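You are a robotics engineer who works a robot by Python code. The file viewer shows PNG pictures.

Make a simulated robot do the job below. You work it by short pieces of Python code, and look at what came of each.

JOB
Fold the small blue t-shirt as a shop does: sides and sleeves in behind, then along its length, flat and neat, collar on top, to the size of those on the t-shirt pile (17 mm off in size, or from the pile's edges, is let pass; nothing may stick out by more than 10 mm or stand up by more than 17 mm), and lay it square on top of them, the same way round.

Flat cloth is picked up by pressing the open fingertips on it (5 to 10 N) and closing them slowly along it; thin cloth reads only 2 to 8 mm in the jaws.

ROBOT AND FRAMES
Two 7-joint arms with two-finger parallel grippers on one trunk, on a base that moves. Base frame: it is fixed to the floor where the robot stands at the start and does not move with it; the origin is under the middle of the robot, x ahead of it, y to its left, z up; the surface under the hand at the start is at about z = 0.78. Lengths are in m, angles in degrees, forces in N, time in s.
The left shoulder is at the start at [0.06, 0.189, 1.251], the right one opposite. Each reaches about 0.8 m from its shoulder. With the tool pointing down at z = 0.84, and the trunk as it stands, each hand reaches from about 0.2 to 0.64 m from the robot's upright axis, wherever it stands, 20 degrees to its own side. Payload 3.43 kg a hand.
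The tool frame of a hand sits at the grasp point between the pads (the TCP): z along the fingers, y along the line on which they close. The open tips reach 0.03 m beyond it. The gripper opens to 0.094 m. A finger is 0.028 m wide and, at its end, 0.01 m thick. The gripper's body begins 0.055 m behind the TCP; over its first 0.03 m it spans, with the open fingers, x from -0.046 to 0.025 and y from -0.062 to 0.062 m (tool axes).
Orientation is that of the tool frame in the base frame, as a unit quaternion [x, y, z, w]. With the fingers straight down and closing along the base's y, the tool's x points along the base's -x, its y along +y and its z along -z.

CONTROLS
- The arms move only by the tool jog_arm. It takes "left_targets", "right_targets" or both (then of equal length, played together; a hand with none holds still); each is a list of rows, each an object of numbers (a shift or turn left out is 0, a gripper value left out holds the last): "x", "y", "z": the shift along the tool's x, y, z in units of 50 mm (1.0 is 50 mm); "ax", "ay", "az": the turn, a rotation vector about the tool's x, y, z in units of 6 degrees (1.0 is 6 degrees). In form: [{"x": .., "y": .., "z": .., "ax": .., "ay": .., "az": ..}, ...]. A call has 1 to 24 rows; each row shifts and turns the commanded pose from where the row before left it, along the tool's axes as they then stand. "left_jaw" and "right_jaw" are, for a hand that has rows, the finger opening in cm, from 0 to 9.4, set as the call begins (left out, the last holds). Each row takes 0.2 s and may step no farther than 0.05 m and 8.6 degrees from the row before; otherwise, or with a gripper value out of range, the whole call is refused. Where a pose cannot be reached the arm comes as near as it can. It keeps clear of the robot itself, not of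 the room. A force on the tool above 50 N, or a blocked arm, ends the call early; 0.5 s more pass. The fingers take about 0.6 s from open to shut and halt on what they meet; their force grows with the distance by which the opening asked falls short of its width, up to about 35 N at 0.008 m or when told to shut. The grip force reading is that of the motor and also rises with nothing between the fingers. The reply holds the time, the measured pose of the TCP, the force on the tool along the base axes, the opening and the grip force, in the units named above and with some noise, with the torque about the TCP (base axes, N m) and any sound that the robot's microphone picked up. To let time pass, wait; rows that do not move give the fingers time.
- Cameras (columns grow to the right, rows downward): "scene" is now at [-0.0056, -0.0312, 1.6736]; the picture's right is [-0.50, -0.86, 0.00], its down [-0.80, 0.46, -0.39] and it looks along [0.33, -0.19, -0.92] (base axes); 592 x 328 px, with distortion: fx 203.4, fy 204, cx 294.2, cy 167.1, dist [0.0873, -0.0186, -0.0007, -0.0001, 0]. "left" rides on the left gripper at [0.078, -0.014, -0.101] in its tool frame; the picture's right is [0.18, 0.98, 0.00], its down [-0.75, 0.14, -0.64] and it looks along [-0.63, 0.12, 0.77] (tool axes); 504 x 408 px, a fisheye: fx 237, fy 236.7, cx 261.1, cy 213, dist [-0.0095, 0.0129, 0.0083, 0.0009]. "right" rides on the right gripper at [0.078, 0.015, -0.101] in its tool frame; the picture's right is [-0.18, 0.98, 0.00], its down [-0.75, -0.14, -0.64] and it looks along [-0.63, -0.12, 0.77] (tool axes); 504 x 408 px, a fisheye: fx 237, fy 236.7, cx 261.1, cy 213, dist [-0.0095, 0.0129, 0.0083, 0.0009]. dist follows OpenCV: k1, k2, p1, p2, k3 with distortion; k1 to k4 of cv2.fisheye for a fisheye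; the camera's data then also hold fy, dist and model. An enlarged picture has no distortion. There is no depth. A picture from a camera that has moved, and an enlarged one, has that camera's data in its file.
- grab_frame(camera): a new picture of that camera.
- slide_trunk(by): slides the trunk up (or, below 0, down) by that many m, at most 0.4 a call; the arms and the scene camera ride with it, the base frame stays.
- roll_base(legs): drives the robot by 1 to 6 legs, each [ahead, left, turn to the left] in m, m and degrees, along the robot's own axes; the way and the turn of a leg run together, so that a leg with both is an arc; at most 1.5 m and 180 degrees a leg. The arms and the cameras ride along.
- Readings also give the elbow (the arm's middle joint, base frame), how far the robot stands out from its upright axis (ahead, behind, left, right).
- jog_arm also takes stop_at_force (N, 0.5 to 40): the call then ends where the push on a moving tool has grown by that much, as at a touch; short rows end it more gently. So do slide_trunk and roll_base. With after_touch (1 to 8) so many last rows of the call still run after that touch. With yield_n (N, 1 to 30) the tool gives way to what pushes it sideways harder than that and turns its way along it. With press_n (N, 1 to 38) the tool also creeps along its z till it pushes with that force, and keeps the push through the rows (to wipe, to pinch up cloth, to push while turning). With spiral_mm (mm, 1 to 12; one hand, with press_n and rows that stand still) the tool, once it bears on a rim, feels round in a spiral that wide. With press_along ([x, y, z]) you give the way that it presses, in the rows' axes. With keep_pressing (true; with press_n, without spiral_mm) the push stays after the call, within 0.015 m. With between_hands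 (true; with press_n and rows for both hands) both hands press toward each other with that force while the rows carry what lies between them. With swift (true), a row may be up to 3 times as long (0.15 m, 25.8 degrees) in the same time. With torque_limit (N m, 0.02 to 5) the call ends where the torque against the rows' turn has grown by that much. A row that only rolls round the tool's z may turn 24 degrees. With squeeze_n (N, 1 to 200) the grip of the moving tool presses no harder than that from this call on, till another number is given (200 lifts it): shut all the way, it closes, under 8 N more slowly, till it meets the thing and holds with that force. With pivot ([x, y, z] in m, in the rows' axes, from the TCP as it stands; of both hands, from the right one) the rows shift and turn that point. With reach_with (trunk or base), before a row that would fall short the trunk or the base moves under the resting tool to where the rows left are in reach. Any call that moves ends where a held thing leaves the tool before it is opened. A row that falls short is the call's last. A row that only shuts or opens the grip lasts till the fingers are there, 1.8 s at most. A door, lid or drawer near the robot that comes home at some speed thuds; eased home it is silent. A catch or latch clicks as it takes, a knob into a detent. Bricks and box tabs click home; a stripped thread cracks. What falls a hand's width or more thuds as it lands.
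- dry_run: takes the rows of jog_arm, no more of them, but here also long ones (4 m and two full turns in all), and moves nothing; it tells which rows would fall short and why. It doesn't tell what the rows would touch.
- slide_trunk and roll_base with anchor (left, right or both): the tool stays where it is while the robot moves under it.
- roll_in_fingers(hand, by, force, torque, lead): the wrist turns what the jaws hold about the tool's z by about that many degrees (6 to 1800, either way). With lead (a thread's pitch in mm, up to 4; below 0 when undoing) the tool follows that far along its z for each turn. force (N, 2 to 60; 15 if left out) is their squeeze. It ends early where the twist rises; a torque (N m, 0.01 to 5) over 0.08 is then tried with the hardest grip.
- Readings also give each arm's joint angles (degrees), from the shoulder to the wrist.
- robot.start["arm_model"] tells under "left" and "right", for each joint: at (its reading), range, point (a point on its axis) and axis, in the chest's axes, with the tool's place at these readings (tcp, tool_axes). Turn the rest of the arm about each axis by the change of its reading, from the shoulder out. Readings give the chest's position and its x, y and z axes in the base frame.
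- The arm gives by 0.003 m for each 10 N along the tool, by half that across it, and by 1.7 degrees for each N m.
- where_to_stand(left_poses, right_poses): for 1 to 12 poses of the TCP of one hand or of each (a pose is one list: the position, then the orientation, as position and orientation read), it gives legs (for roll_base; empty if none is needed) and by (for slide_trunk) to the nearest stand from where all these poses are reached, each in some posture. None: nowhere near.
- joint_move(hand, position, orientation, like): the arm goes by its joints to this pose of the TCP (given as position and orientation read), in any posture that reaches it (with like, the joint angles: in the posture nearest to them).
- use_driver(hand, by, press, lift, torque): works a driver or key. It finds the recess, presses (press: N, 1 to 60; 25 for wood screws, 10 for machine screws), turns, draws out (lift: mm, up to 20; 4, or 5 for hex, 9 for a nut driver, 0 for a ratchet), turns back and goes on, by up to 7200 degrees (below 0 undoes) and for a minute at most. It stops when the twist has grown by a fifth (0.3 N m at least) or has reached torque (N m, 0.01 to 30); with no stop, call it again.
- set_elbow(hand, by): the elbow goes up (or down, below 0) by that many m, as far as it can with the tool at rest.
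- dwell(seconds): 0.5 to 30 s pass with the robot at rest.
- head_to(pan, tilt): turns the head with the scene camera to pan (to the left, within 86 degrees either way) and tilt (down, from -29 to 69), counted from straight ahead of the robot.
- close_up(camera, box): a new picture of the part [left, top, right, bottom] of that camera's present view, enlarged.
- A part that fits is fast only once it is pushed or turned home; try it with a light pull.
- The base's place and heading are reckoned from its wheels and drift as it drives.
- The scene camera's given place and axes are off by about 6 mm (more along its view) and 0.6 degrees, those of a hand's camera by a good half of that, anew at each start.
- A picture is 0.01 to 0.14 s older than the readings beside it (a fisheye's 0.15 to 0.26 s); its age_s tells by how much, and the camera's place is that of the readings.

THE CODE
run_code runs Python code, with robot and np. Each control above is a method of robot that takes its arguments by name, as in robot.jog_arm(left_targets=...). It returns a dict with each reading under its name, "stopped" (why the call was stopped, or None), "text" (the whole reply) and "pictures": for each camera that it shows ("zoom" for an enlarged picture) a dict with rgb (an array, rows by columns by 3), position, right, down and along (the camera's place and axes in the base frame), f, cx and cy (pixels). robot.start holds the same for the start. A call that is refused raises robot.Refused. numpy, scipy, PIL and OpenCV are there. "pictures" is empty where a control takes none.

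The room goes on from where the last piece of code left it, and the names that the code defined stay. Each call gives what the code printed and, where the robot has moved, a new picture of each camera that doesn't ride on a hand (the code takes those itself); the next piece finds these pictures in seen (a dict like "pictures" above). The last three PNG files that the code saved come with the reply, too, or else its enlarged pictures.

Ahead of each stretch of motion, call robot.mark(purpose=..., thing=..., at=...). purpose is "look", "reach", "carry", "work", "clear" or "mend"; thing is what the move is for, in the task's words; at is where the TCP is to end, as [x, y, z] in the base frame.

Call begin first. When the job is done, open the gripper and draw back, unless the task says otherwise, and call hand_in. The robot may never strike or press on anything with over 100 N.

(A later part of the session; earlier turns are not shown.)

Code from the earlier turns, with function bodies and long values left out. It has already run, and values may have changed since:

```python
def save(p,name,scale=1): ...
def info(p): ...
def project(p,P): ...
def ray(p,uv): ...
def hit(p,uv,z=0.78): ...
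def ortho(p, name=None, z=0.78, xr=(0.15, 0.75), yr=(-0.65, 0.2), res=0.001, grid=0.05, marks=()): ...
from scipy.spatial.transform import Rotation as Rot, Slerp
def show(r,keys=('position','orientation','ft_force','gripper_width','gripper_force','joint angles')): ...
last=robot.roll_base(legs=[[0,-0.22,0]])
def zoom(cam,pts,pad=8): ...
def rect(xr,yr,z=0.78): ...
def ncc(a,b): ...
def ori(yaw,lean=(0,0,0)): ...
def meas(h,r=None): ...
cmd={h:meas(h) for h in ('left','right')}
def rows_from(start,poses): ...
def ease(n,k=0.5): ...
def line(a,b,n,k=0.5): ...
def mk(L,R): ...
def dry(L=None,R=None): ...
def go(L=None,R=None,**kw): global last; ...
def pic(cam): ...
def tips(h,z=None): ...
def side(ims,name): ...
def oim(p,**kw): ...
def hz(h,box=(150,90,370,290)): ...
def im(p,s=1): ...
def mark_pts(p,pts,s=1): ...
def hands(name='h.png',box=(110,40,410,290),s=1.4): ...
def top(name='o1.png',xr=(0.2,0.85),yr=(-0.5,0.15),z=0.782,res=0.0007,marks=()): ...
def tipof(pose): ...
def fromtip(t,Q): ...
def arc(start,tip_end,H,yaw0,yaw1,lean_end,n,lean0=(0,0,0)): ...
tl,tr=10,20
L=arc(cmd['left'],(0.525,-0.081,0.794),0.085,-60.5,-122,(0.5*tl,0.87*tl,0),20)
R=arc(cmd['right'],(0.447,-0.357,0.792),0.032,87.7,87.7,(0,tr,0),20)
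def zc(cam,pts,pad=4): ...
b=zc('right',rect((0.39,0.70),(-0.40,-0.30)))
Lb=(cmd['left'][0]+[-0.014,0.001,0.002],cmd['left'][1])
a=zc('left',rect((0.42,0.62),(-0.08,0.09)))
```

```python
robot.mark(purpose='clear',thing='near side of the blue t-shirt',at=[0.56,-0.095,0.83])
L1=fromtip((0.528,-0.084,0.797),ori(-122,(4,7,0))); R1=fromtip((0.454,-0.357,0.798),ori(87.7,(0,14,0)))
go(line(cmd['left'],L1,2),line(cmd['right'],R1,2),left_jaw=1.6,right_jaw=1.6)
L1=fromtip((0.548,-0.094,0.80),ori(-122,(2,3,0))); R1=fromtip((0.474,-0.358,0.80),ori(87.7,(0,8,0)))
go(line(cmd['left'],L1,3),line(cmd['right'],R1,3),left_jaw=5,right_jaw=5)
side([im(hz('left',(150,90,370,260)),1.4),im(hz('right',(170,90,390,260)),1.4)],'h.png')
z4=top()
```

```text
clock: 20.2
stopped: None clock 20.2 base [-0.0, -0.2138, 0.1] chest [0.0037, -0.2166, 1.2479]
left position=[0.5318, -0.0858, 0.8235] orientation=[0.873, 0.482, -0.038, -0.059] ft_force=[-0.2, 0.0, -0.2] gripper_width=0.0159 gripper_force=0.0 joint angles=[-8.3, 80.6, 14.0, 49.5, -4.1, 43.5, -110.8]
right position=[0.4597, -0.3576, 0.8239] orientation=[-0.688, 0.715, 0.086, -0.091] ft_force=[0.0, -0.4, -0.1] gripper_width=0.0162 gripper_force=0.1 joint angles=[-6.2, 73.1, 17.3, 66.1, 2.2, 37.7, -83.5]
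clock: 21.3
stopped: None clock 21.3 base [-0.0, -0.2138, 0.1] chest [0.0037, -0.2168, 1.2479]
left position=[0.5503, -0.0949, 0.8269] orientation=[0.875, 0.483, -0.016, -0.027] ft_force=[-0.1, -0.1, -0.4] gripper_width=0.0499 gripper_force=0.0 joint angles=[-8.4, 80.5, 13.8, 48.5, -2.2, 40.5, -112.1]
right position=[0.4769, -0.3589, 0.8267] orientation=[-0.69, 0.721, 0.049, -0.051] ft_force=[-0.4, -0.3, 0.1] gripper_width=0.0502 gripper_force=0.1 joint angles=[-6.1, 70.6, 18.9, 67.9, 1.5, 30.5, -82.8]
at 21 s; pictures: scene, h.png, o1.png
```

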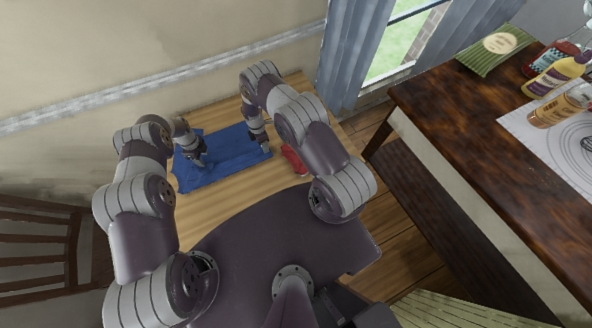

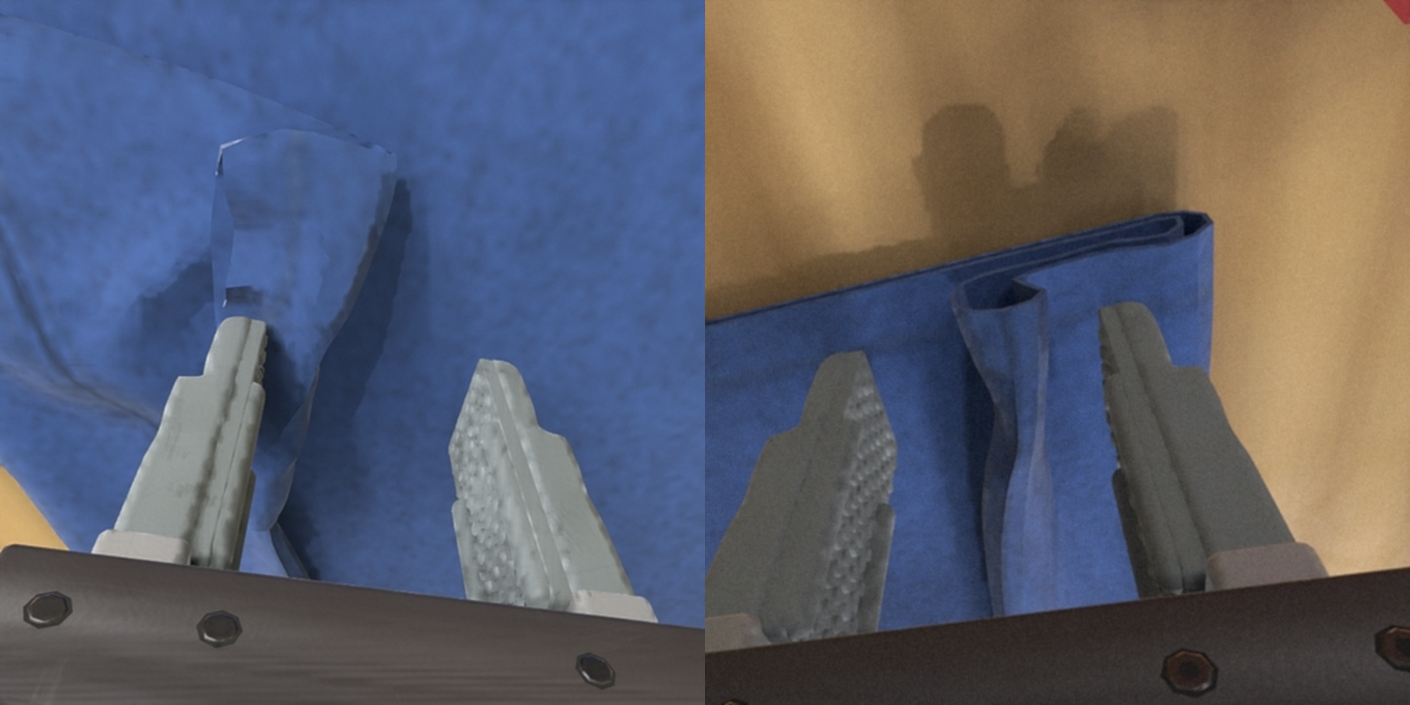

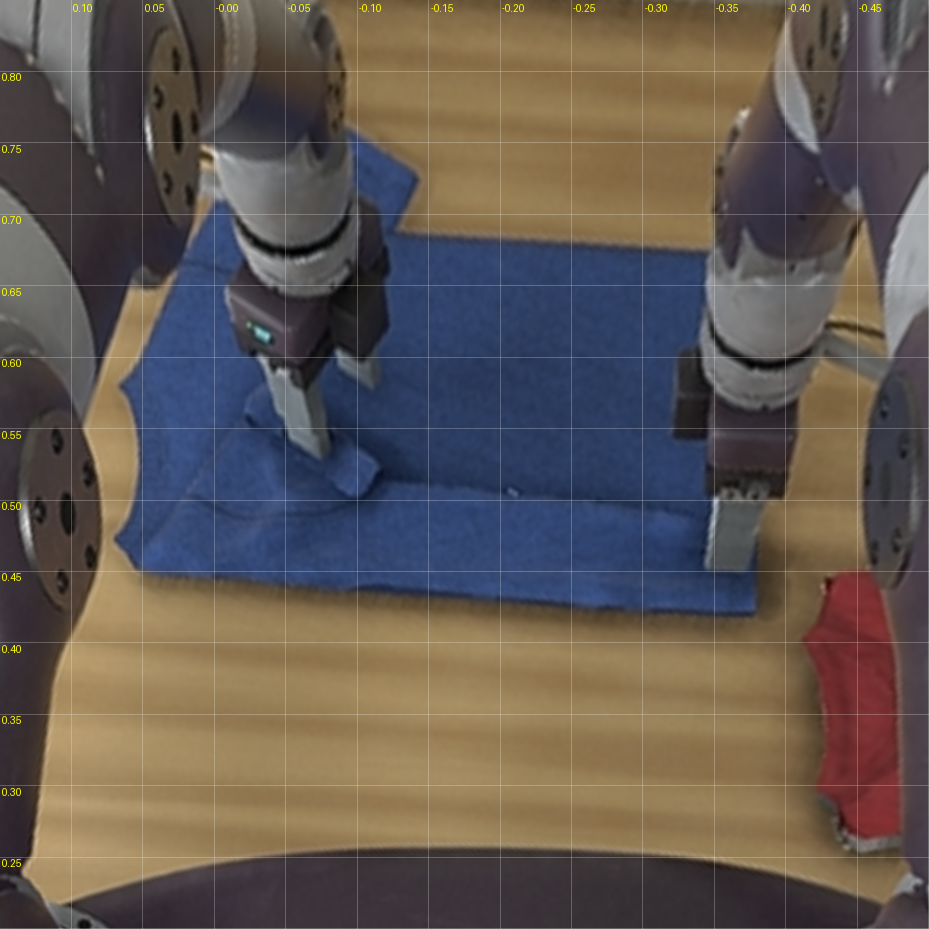

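```python
def fromfinger(t,Q,off): return (np.asarray(t,float)-Q.apply([0,off,0.03]),Q)
def finger(pose,off): return pose[0]+pose[1].apply([0,off,0.03])
print(finger(meas('left'),-0.03),finger(meas('right'),0.03))
dl=np.array([0.848,-0.53,0]); axl=np.array([0.53,0.848,0])
fl=finger(cmd['left'],-0.03); fr=finger(cmd['right'],0.03)
L=[];R=[]
for s,z,t in [(0.0,0.796,0),(0.002,0.7925,-3),(0.008,0.7912,-5),(0.017,0.791,-7),(0.027,0.791,-8),(0.037,0.791,-9),(0.047,0.791,-10),(0.056,0.791,-11),(0.063,0.792,-12),(0.068,0.797,-12)]:
    p=fl+dl*s; p[2]=z; L.append(fromfinger(p,ori(-122,axl*t),-0.03))
for s,z,t in [(0.0,0.798,4),(0.003,0.793,0),(0.009,0.7908,-3),(0.017,0.7905,-5),(0.026,0.7905,-6),(0.035,0.7905,-7),(0.044,0.7905,-8),(0.053,0.7905,-8),(0.06,0.792,-8),(0.065,0.797,-8)]:
    p=fr+np.array([1,-0.04,0])*s; p[2]=z; R.append(fromfinger(p,ori(87.7,(0,t,0)),0.03))
t=dry(L,R)
if 'every row' in t:
    robot.mark(purpose='work',thing='smooth the near flap of the blue t-shirt',at=L[-1][0].round(3).tolist())
    go(L,R)
    side([im(hz('left',(110,70,370,260)),1.4),im(hz('right',(170,70,430,260)),1.4)],'h.png')
    z4=top()
```

```text
[ 0.52334324 -0.07798858  0.79884048] [ 0.44299765 -0.35757468  0.80122699]
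every row is in reach
clock: 23.7
stopped: None clock 23.7 base [-0.0, -0.2138, 0.1] chest [0.0038, -0.2168, 1.2479]
left position=[0.5999, -0.1268, 0.8298] orientation=[0.871, 0.479, 0.05, 0.093] ft_force=[0.0, 0.0, 0.2] gripper_width=0.0499 gripper_force=0.0 joint angles=[-8.6, 80.9, 14.9, 45.7, 10.7, 27.6, -122.8]
right position=[0.5333, -0.3616, 0.8282] orientation=[-0.69, 0.721, -0.047, 0.048] ft_force=[-0.3, 0.1, 0.4] gripper_width=0.0502 gripper_force=0.0 joint angles=[-5.7, 69.4, 20.7, 66.9, -3.0, 15.2, -79.0]
at 24 s; pictures: scene, h.png, o1.png
```

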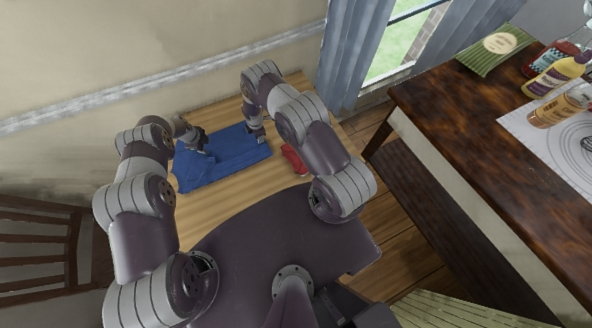

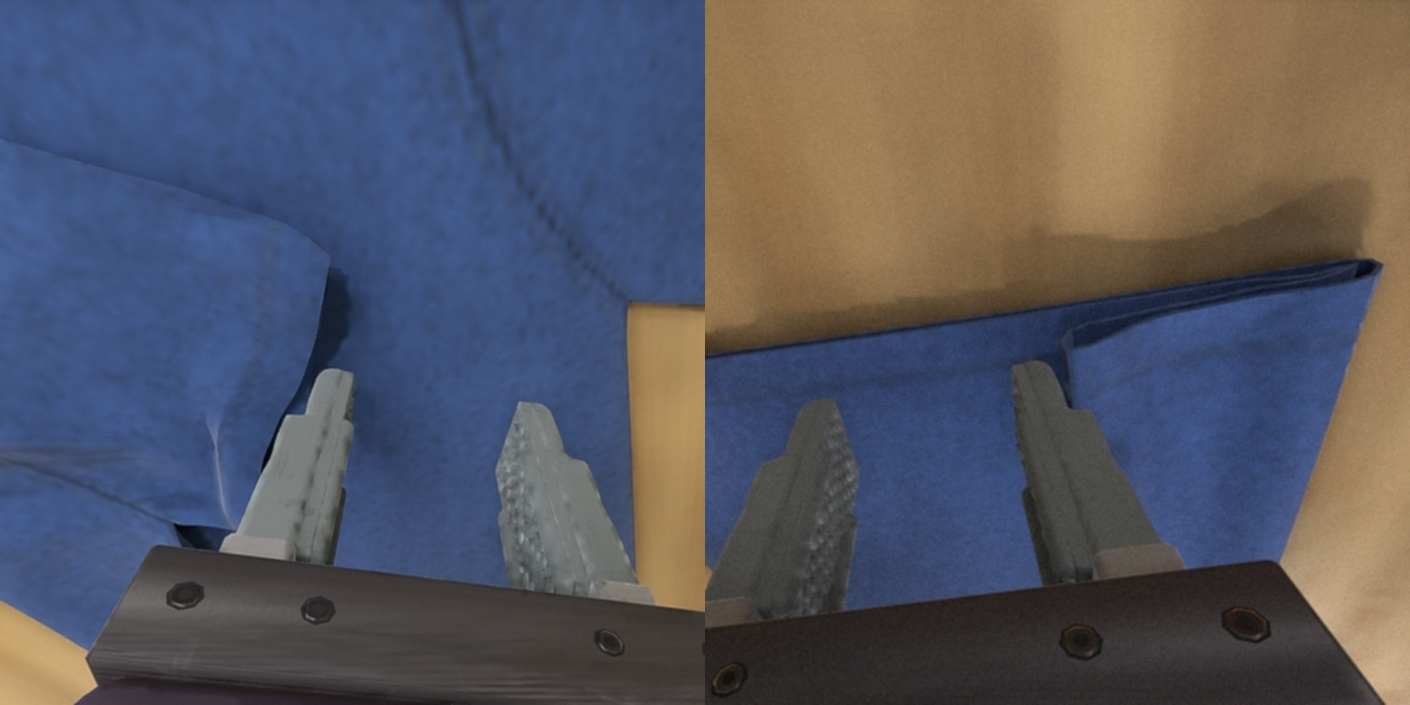

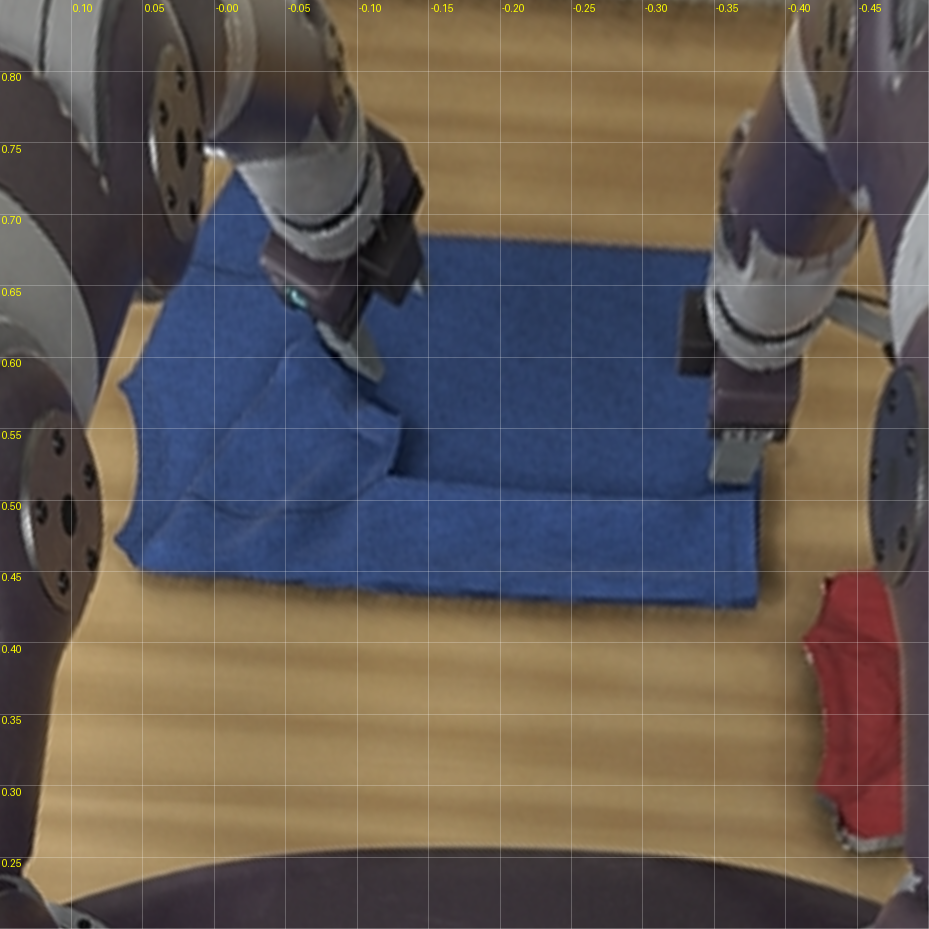

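```python
robot.mark(purpose='reach',thing='far sleeve and hem corner of the blue t-shirt',at=[0.736,-0.086,0.81])
hL=(np.array([0.584,-0.088,0.865]),ori(-125)); hR=(np.array([0.498,-0.371,0.865]),ori(87.5))
def bez(a,c,b,n,k=0.5):
    S=Slerp([0,1],Rot.concatenate([a[1],b[1]])); c=np.asarray(c,float)
    return [((1-t)**2*a[0]+2*t*(1-t)*c+t*t*b[0],S(min(t,1))) for t in ease(n,k)]
go(bez(cmd['left'],cmd['left'][0]+[0,0,0.03],hL,5),bez(cmd['right'],cmd['right'][0]+[0,0,0.03],hR,5),left_jaw=3.2,right_jaw=3.2)
def roll(legs,**kw):
    global last
    last=robot.roll_base(legs=legs,**kw); print(last['text'].split('\n')[0]); show(last)
    for h in cmd: cmd[h]=meas(h)
roll([[0.15,0,0]])
l2=pic('left'); r2=pic('right')
side([oim(l2,z=0.783,xr=(0.62,0.82),yr=(-0.18,0.02),res=0.0004,grid=0.02,marks=tips('left')),oim(r2,z=0.783,xr=(0.40,0.72),yr=(-0.45,-0.25),res=0.0004,grid=0.02,marks=tips('right'))],'o.png')
z5=top()
```

```text
clock: 25.3
stopped: None clock 25.3 base [-0.0, -0.2138, 0.1] chest [0.0036, -0.2167, 1.2479]
left position=[0.5846, -0.0879, 0.862] orientation=[0.887, 0.463, -0.003, 0.004] ft_force=[0.5, -0.1, -0.1] gripper_width=0.0319 gripper_force=0.1 joint angles=[-6.4, 79.2, 11.2, 46.4, 0.7, 43.2, -119.1]
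right position=[0.4964, -0.3722, 0.8622] orientation=[-0.692, 0.722, 0.001, -0.002] ft_force=[0.0, -0.7, 0.1] gripper_width=0.0322 gripper_force=0.1 joint angles=[-4.4, 61.7, 21.8, 74.5, -0.3, 22.0, -82.9]
clock: 27.3
stopped: None clock 27.3 base [0.1473, -0.2175, -0.2] chest [0.1517, -0.217, 1.2478]
left position=[0.7324, -0.0887, 0.8619] orientation=[0.887, 0.463, -0.003, 0.004] ft_force=[0.1, 0.1, 0.3] gripper_width=0.0319 gripper_force=0.0 joint angles=[-6.4, 79.2, 11.2, 46.4, 0.7, 43.2, -119.0]
right position=[0.644, -0.3722, 0.8623] orientation=[-0.692, 0.722, 0.001, -0.002] ft_force=[-0.3, -0.6, 0.1] gripper_width=0.0322 gripper_force=0.0 joint angles=[-4.5, 61.7, 21.8, 74.6, -0.3, 22.0, -82.8]
at 27 s; pictures: scene, o.png, o1.png
```

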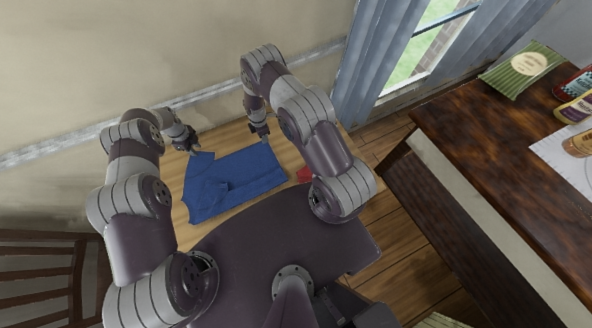

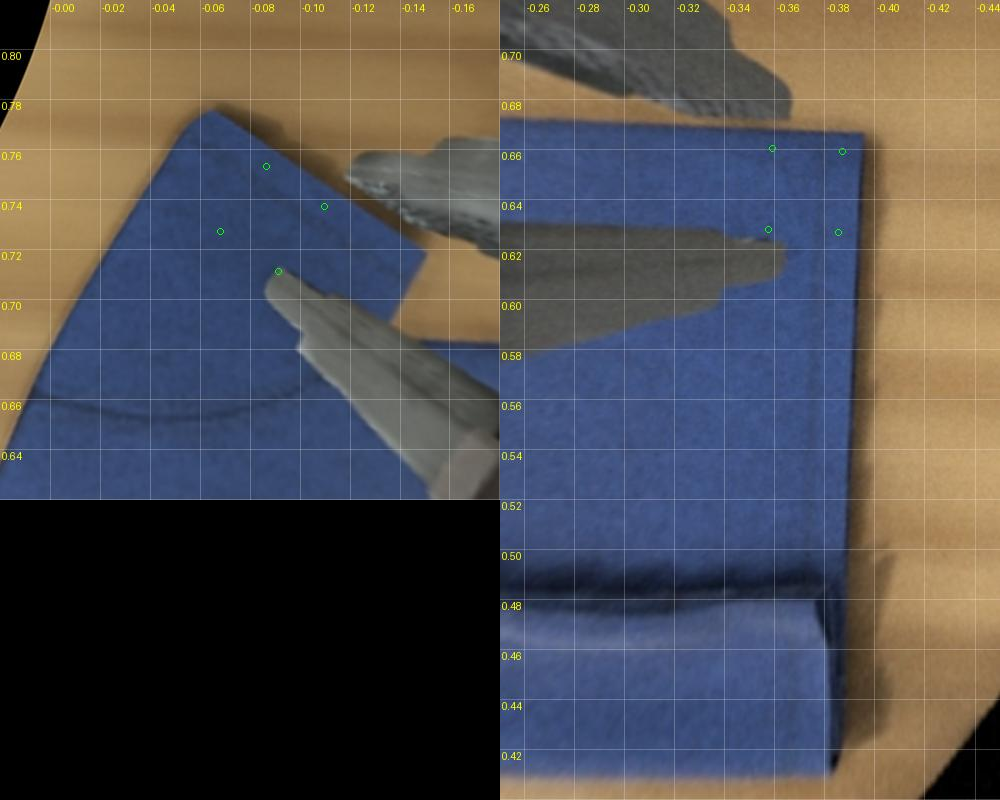

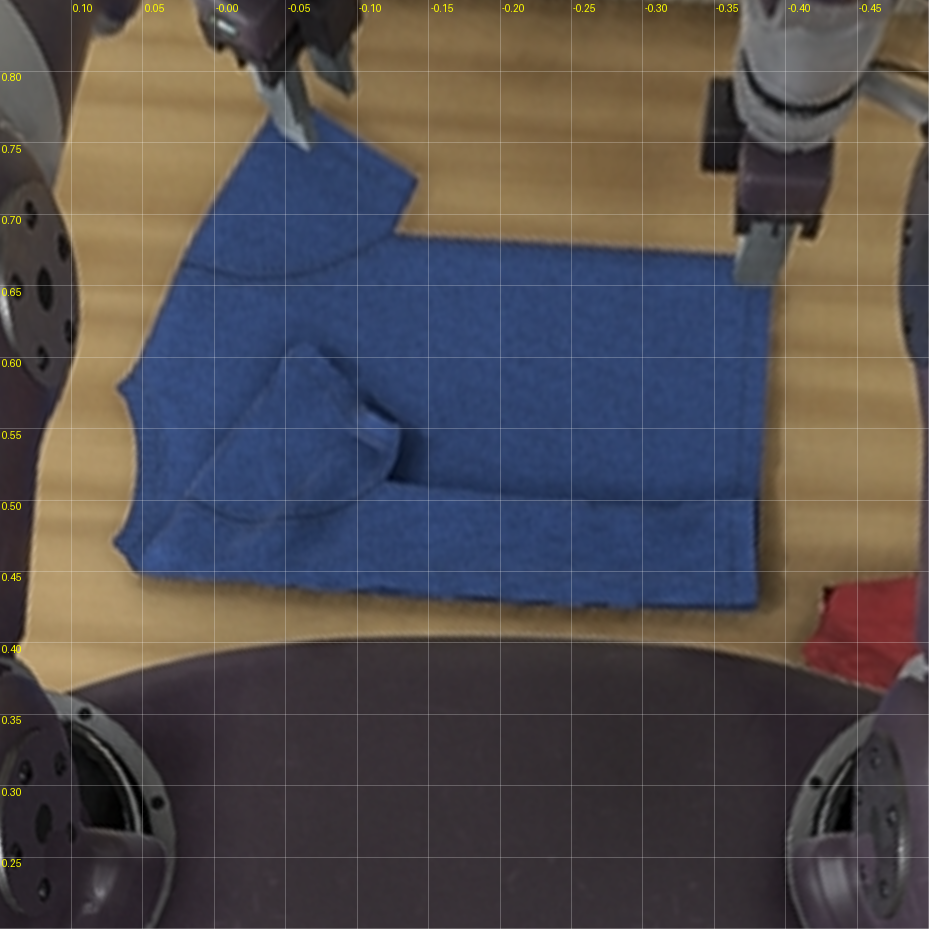

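```python
gL=(np.array([0.732,-0.090,0.816]),ori(-125)); gR=(np.array([0.645,-0.372,0.816]),ori(87.5))
go(line(cmd['left'],gL,4),line(cmd['right'],gR,4))
go([cmd['left']]*6,[cmd['right']]*6,press_n=6)
print(last['left_ft_force'],last['right_ft_force'])
if min(last['left_ft_force'][2],last['right_ft_force'][2])>3.5:
    robot.mark(purpose='work',thing='pinch the far side of the blue t-shirt',at=[0.732,-0.09,0.81])
    go([cmd['left']]*6,[cmd['right']]*6,press_n=7,left_jaw=0,right_jaw=0,squeeze_n=7)
side([im(hz('left',(130,70,370,260)),1.4),im(hz('right',(170,70,410,260)),1.4)],'h.png')
z6=top()
```

```text
clock: 28.7
stopped: None clock 28.7 base [0.1472, -0.2175, -0.2] chest [0.1514, -0.2169, 1.2478]
left position=[0.7318, -0.0898, 0.8157] orientation=[0.887, 0.463, -0.001, 0.0] ft_force=[0.1, -0.2, 0.2] gripper_width=0.0319 gripper_force=0.1 joint angles=[-6.7, 90.2, 7.7, 37.6, 0.0, 44.5, -118.2]
right position=[0.6446, -0.3716, 0.8156] orientation=[-0.692, 0.722, 0.001, -0.002] ft_force=[-0.2, -0.7, 0.0] gripper_width=0.0322 gripper_force=0.1 joint angles=[-4.5, 70.3, 21.2, 67.7, -0.3, 20.8, -82.7]
clock: 30.2
stopped: None clock 30.2 base [0.1472, -0.2175, -0.2] chest [0.1498, -0.2172, 1.2476]
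left position=[0.7322, -0.0897, 0.811] orientation=[0.887, 0.462, 0.0, 0.001] ft_force=[0.0, 0.3, 7.4] gripper_width=0.0319 gripper_force=0.1 joint angles=[-6.7, 92.0, 6.9, 36.0, 0.1, 44.9, -118.2]
right position=[0.6449, -0.3719, 0.81] orientation=[-0.692, 0.722, 0.001, -0.003] ft_force=[-1.5, -0.6, 6.7] gripper_width=0.0322 gripper_force=0.0 joint angles=[-4.6, 71.8, 20.8, 66.3, -0.4, 21.3, -82.6]
[0.0, 0.3, 7.4] [-1.5, -0.6, 6.7]
clock: 33.4
stopped: None clock 33.4 base [0.1472, -0.2175, -0.2] chest [0.15, -0.2171, 1.2476]
left position=[0.733, -0.0904, 0.8112] orientation=[0.887, 0.462, 0.002, -0.002] ft_force=[0.9, 0.0, 6.5] gripper_width=0.0052 gripper_force=4.6 joint angles=[-6.9, 92.4, 6.6, 35.6, -0.5, 45.3, -117.7]
right position=[0.6454, -0.372, 0.8101] orientation=[-0.693, 0.721, 0.001, -0.002] ft_force=[0.3, 0.5, 6.6] gripper_width=0.0046 gripper_force=9.5 joint angles=[-4.5, 71.8, 20.8, 66.3, -0.2, 21.2, -83.0]
at 33 s; pictures: scene, h.png, o1.png
```

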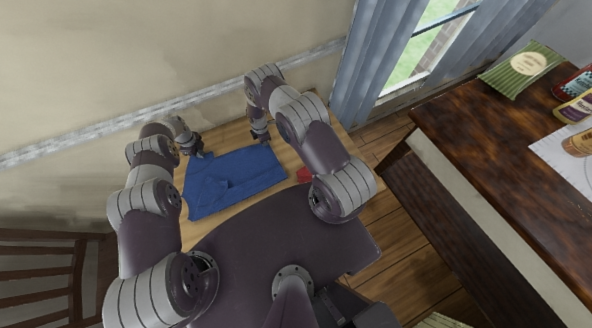

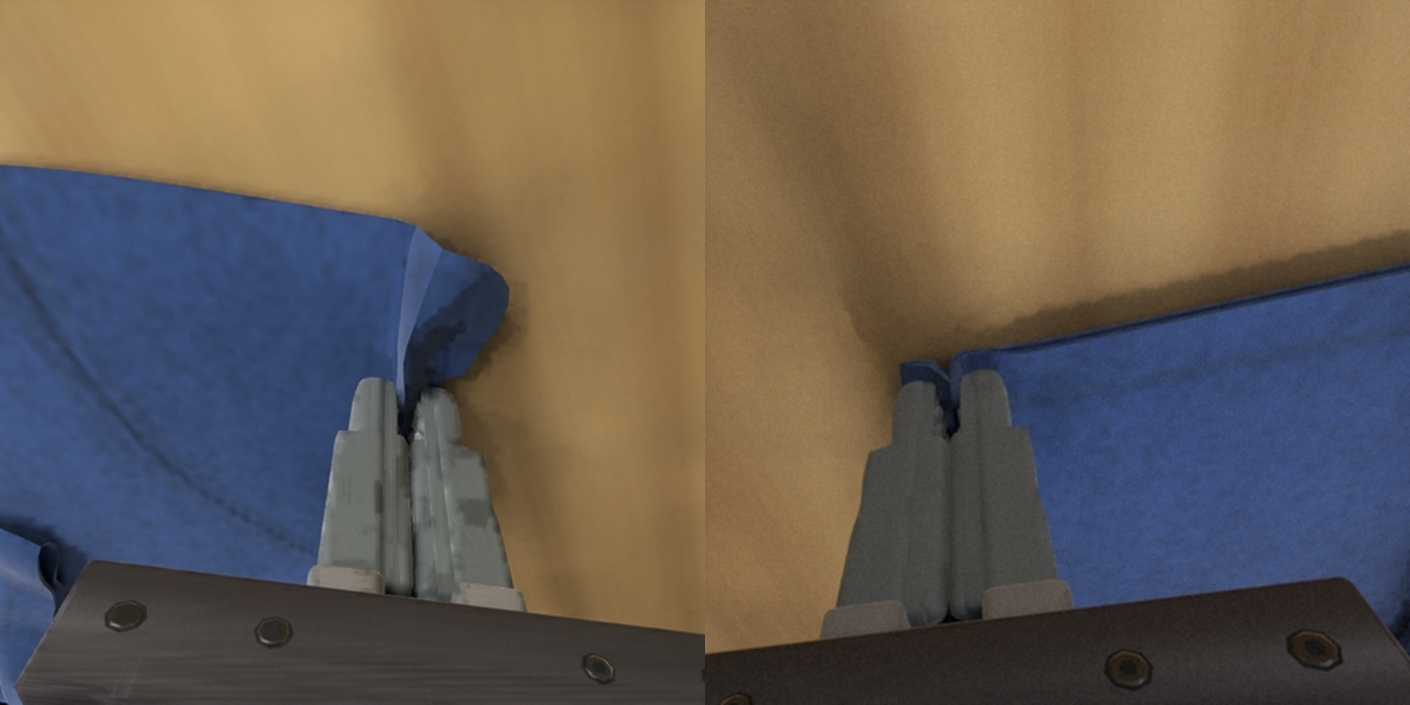

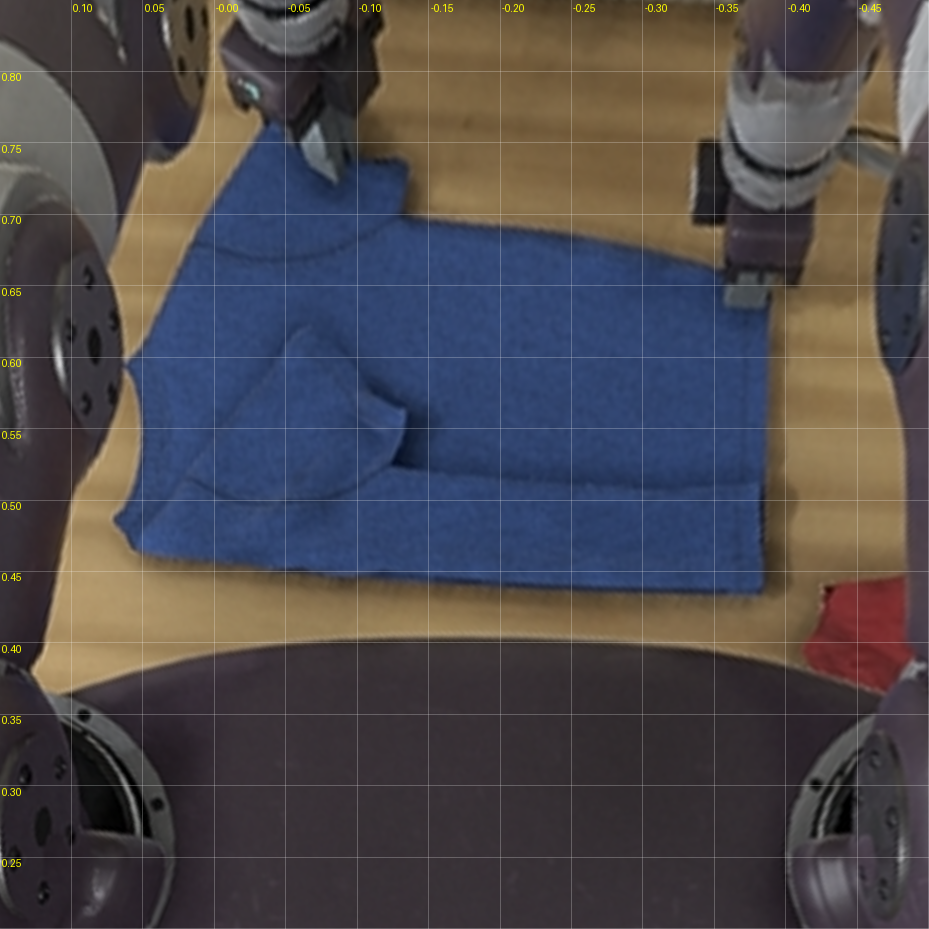

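```python
tl,tr=40,42
L=arc(cmd['left'],(0.537,-0.076,0.802),0.085,-125,-63,(0.46*tl,-0.89*tl,0),20)
R=arc(cmd['right'],(0.584,-0.369,0.796),0.028,87.5,87.5,(0,-tr,0),20)
t=dry(L,R)
if 'every row' in t:
    robot.mark(purpose='work',thing='fold the far side of the blue t-shirt',at=L[-1][0].round(3).tolist())
    go(L,R,left_jaw=0,right_jaw=0,squeeze_n=20)
    side([im(pic('left'),1.4),im(pic('right'),1.4)],'h.png')
    z7=top(xr=(0.35,0.75),res=0.0006)
    a=zc('left',rect((0.44,0.66),(-0.10,0.09))); b=zc('right',rect((0.41,0.64),(-0.41,-0.30)))
    side([oim(a,z=0.785,xr=(0.40,0.68),yr=(-0.14,0.10),res=0.0004,grid=0.02),oim(b,z=0.785,xr=(0.40,0.68),yr=(-0.42,-0.24),res=0.0004,grid=0.02)],'o.png')
```

```text
every row is in reach
clock: 38.6
stopped: None clock 38.6 base [0.1472, -0.2175, -0.2] chest [0.1501, -0.2173, 1.2464]
left position=[0.5177, -0.084, 0.8217] orientation=[0.493, 0.801, 0.289, 0.176] ft_force=[-0.2, 0.0, 0.0] gripper_width=0.0038 gripper_force=21.3 joint angles=[-30.9, 36.8, 89.5, 56.7, -124.9, 41.3, 93.4]
right position=[0.5623, -0.3686, 0.816] orientation=[-0.643, 0.674, -0.25, 0.263] ft_force=[-0.2, -0.5, 0.9] gripper_width=0.0041 gripper_force=18.5 joint angles=[-9.9, 77.3, 20.7, 108.5, 7.2, -68.8, -82.5]
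at 39 s; pictures: scene, h.png, o1.png, o.png
```

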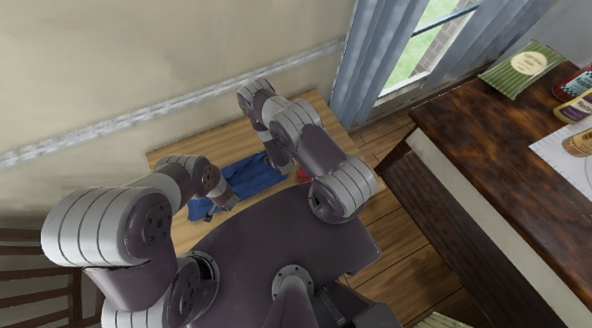

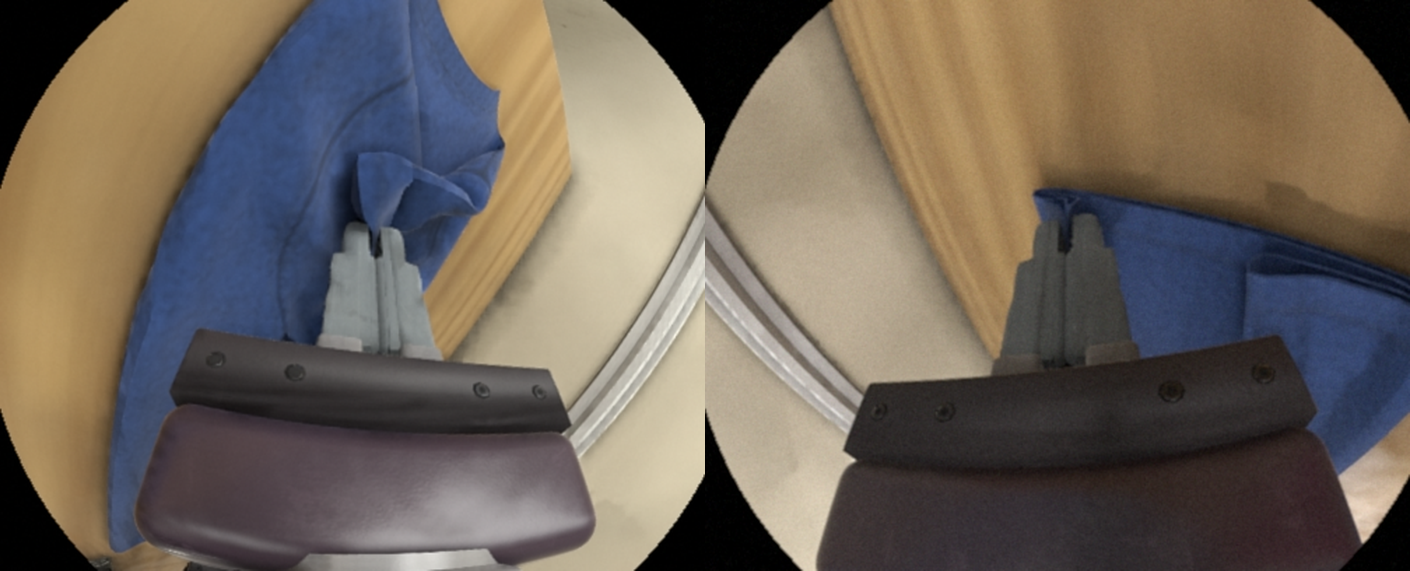

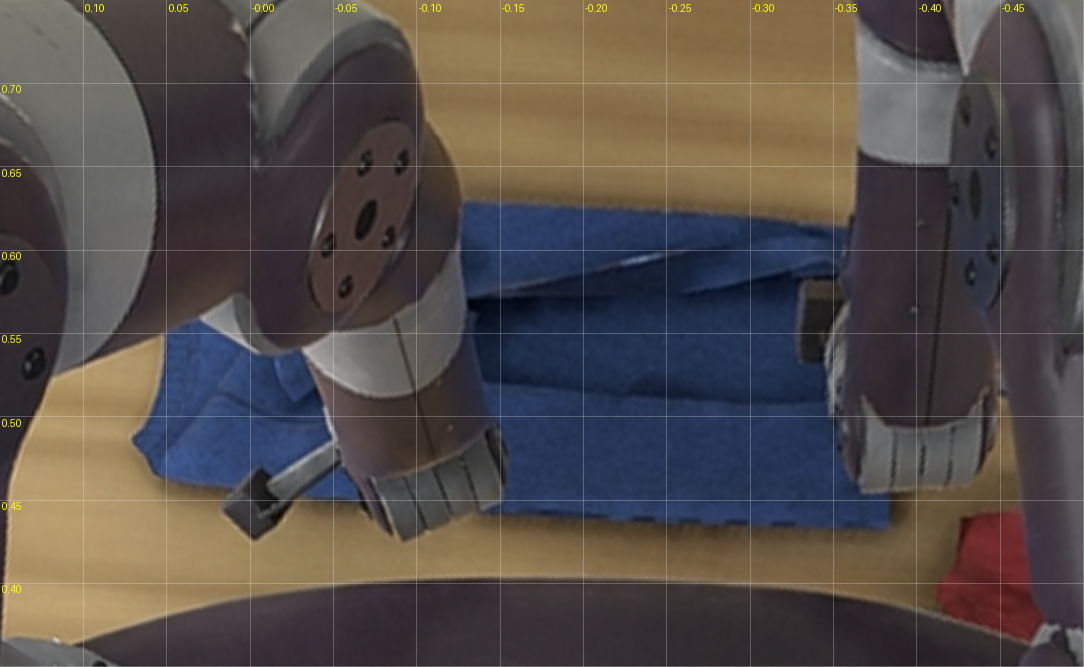

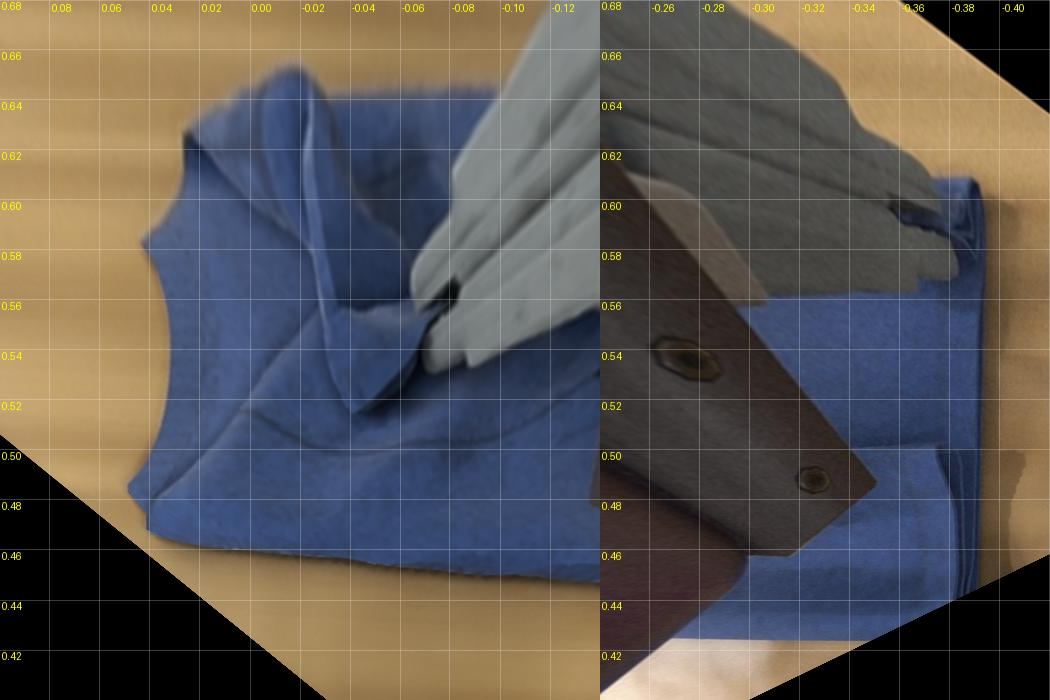

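```python
side([im(hz('left',(230,70,390,230)),2.0)],'h.png')
z8=zoom('scene',rect((0.42,0.68),(-0.2,0.1)),pad=0); save(z8,'s.png',2)
print(meas('left')[0],cmd['left'][0],pic('left')['position'])
```

```text
[ 0.5177 -0.084   0.8217] [ 0.5198429  -0.08486771  0.82495643] [ 0.4159 -0.0495  0.8902]
at 39 s; pictures: h.png, s.png
```

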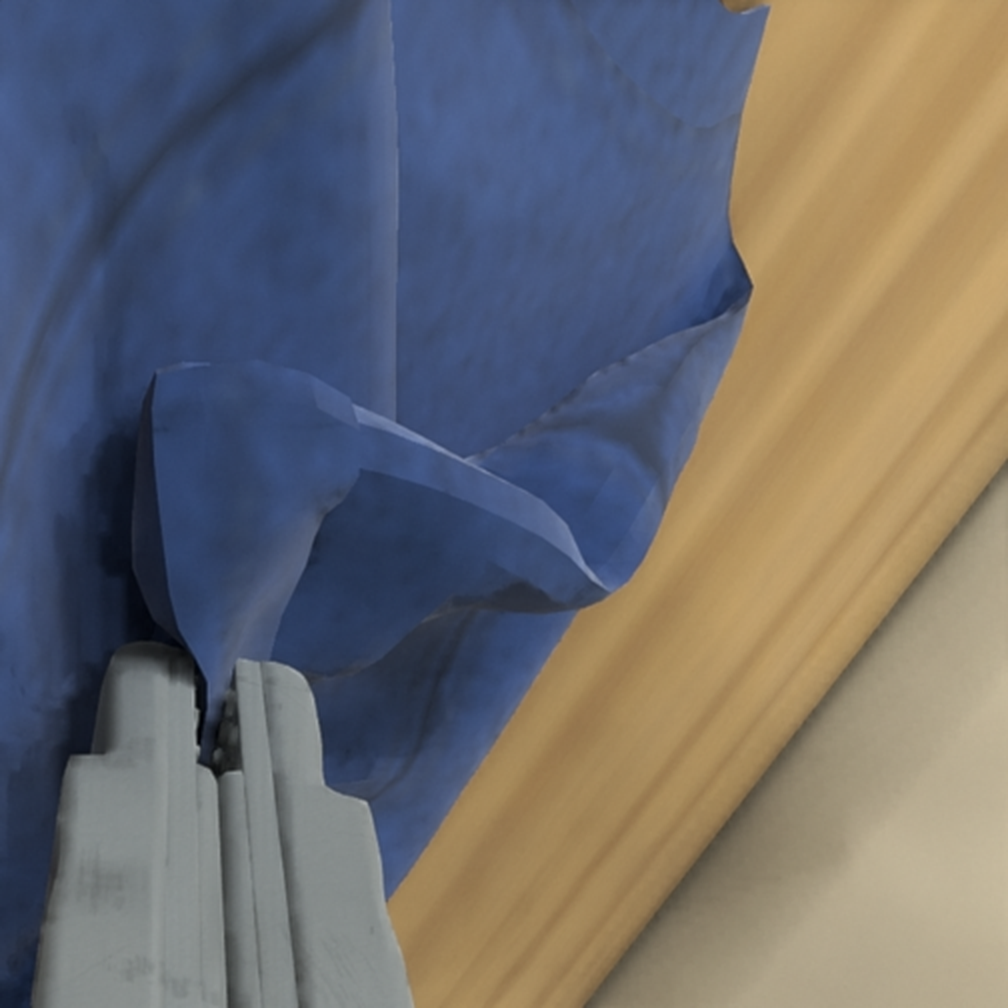

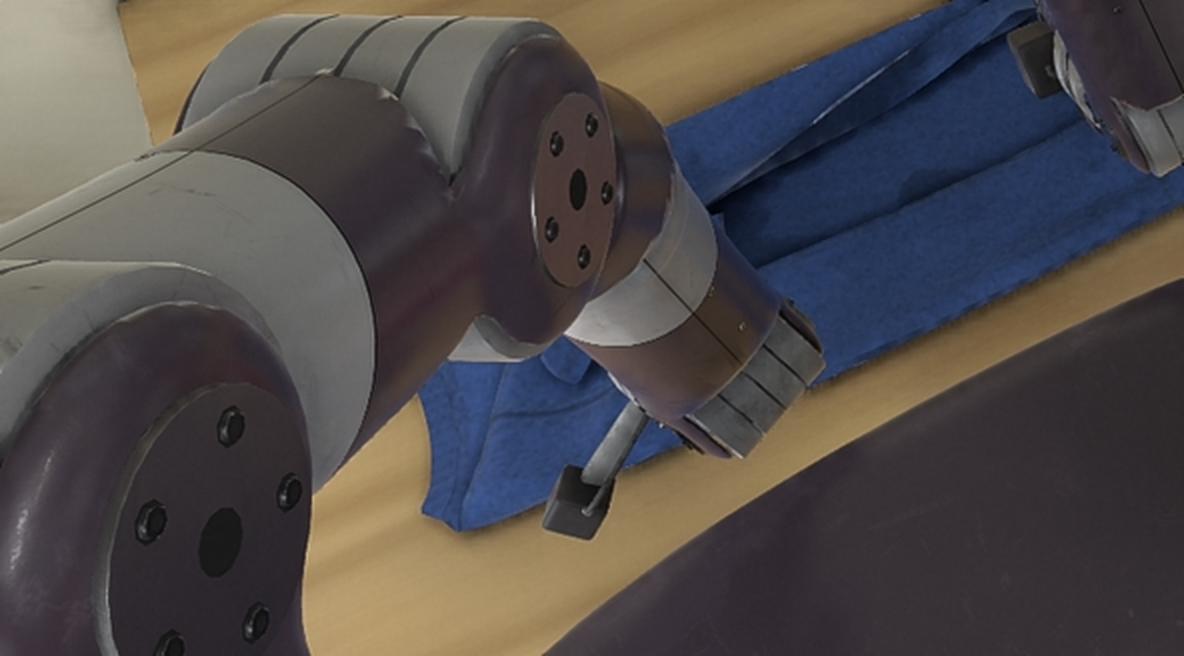

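```python
L1=fromtip((0.526,-0.083,0.803),ori(-53,(0.58*40,-0.81*40,0)))
L=line(cmd['left'],L1,5)
t=dry(L,None)
if 'every row' in t:
    go(L,None)
    side([im(hz('left',(200,50,400,250)),2.0)],'h.png')
    z7=top(xr=(0.35,0.75),res=0.0006)
```

```text
every row is in reach
clock: 39.9
stopped: None clock 39.9 base [0.1472, -0.2175, -0.2] chest [0.1499, -0.2174, 1.2481]
left position=[0.5087, -0.0934, 0.8228] orientation=[0.42, 0.842, 0.3, 0.159] ft_force=[0.3, -0.1, -0.2] gripper_width=0.0038 gripper_force=21.3 joint angles=[-36.3, 41.0, 81.7, 60.4, -111.6, 40.9, 96.0]
right position=[0.5623, -0.3688, 0.8158] orientation=[-0.643, 0.675, -0.25, 0.262] ft_force=[-0.2, -0.4, 0.7] gripper_width=0.0041 gripper_force=18.5 joint angles=[-9.9, 77.6, 20.7, 108.2, 7.2, -68.7, -82.5]
at 40 s; pictures: scene, h.png, o1.png
```

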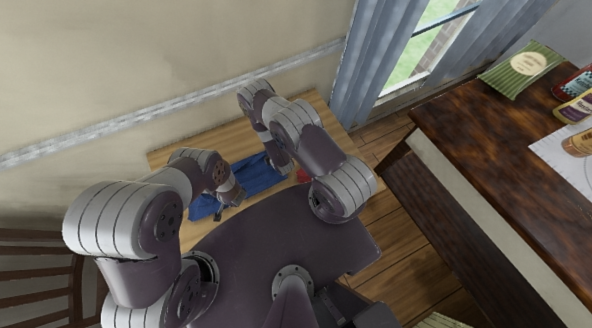

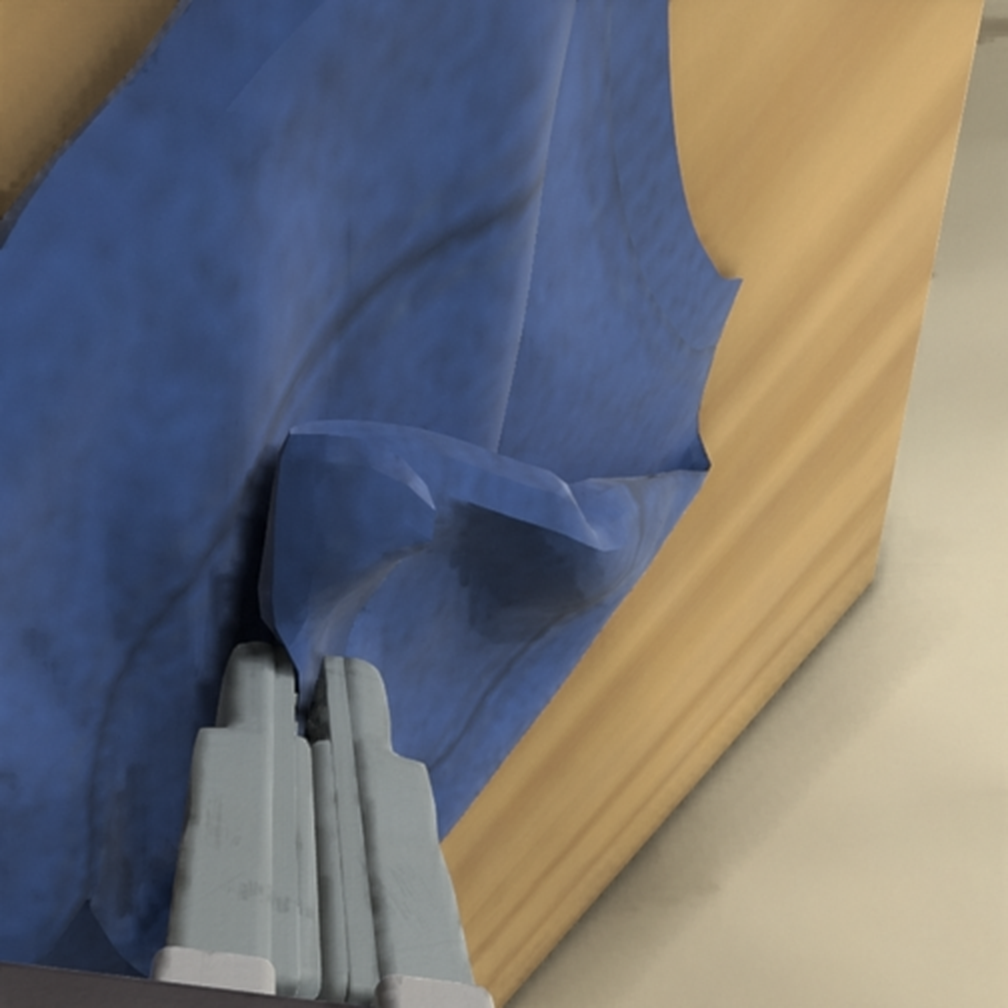

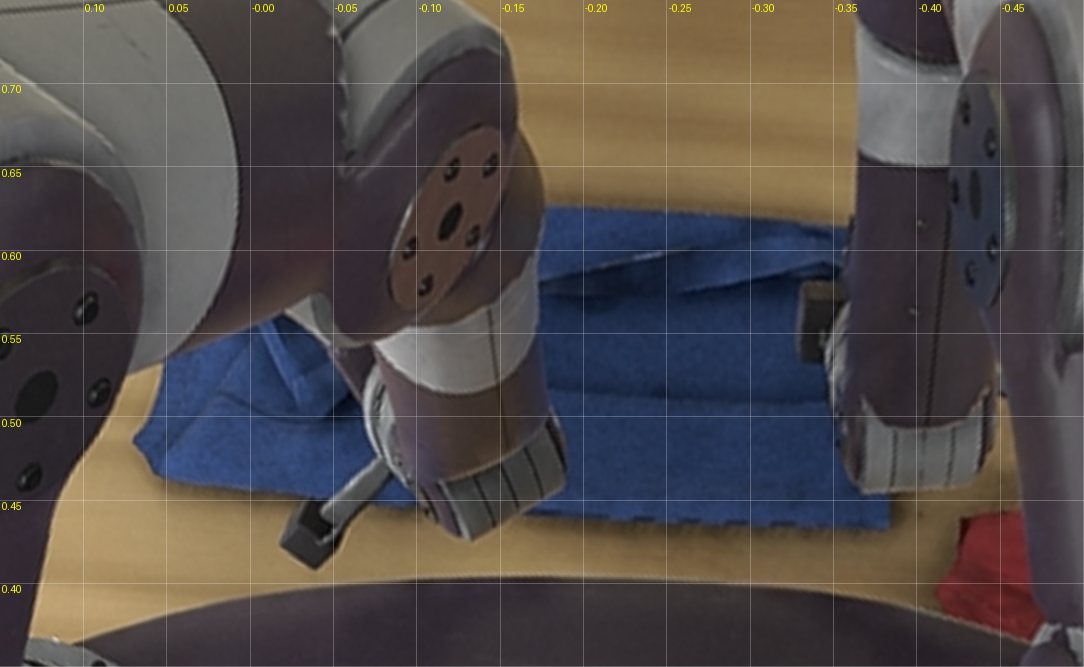

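```python
robot.mark(purpose='clear',thing='far side of the blue t-shirt',at=[0.51,-0.09,0.835])
L1=fromtip((0.523,-0.084,0.806),ori(-55,(0.57*30,-0.82*30,0))); R1=fromtip((0.580,-0.369,0.80),ori(87.5,(0,-31,0)))
go(line(cmd['left'],L1,2,0),line(cmd['right'],R1,2,0),left_jaw=1.6,right_jaw=1.6)
L1=fromtip((0.516,-0.084,0.808),ori(-60,(0.5*8,-0.87*8,0))); R1=fromtip((0.570,-0.369,0.801),ori(87.5,(0,-8,0)))
L=line(cmd['left'],L1,5); R=line(cmd['right'],R1,5)
t=dry(L,R)
if 'every row' in t:
    go(L,R,left_jaw=3.6,right_jaw=3.6)
side([im(hz('left',(150,60,390,260)),1.4),im(hz('right',(150,60,390,260)),1.4)],'h.png')
z7=top(xr=(0.35,0.75),res=0.0006)
```

```text
clock: 41.5
stopped: None clock 41.5 base [0.1472, -0.2175, -0.2] chest [0.1499, -0.2172, 1.2481]
left position=[0.5089, -0.0913, 0.829] orientation=[0.445, 0.858, 0.226, 0.122] ft_force=[-0.1, 0.1, -0.2] gripper_width=0.0157 gripper_force=0.1 joint angles=[-29.2, 34.2, 82.0, 64.8, -118.0, 30.3, 92.6]
right position=[0.564, -0.368, 0.823] orientation=[-0.664, 0.696, -0.189, 0.198] ft_force=[-0.3, -0.8, -0.3] gripper_width=0.0159 gripper_force=0.1 joint angles=[-8.8, 72.2, 17.2, 110.8, 5.9, -51.8, -83.5]
every row is in reach
clock: 43.0
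stopped: None clock 43.0 base [0.1472, -0.2175, -0.2] chest [0.1509, -0.2174, 1.2481]
left position=[0.5115, -0.0855, 0.8347] orientation=[0.5, 0.863, 0.058, 0.034] ft_force=[0.0, -0.2, -0.2] gripper_width=0.0357 gripper_force=0.1 joint angles=[-14.3, 35.7, 67.3, 74.5, -121.2, 6.3, 75.3]
right position=[0.5657, -0.3677, 0.8281] orientation=[-0.688, 0.722, -0.051, 0.053] ft_force=[-0.1, -0.1, 0.4] gripper_width=0.036 gripper_force=0.2 joint angles=[-6.8, 69.2, 8.7, 105.9, 4.9, -12.3, -85.4]
at 43 s; pictures: scene, h.png, o1.png
```

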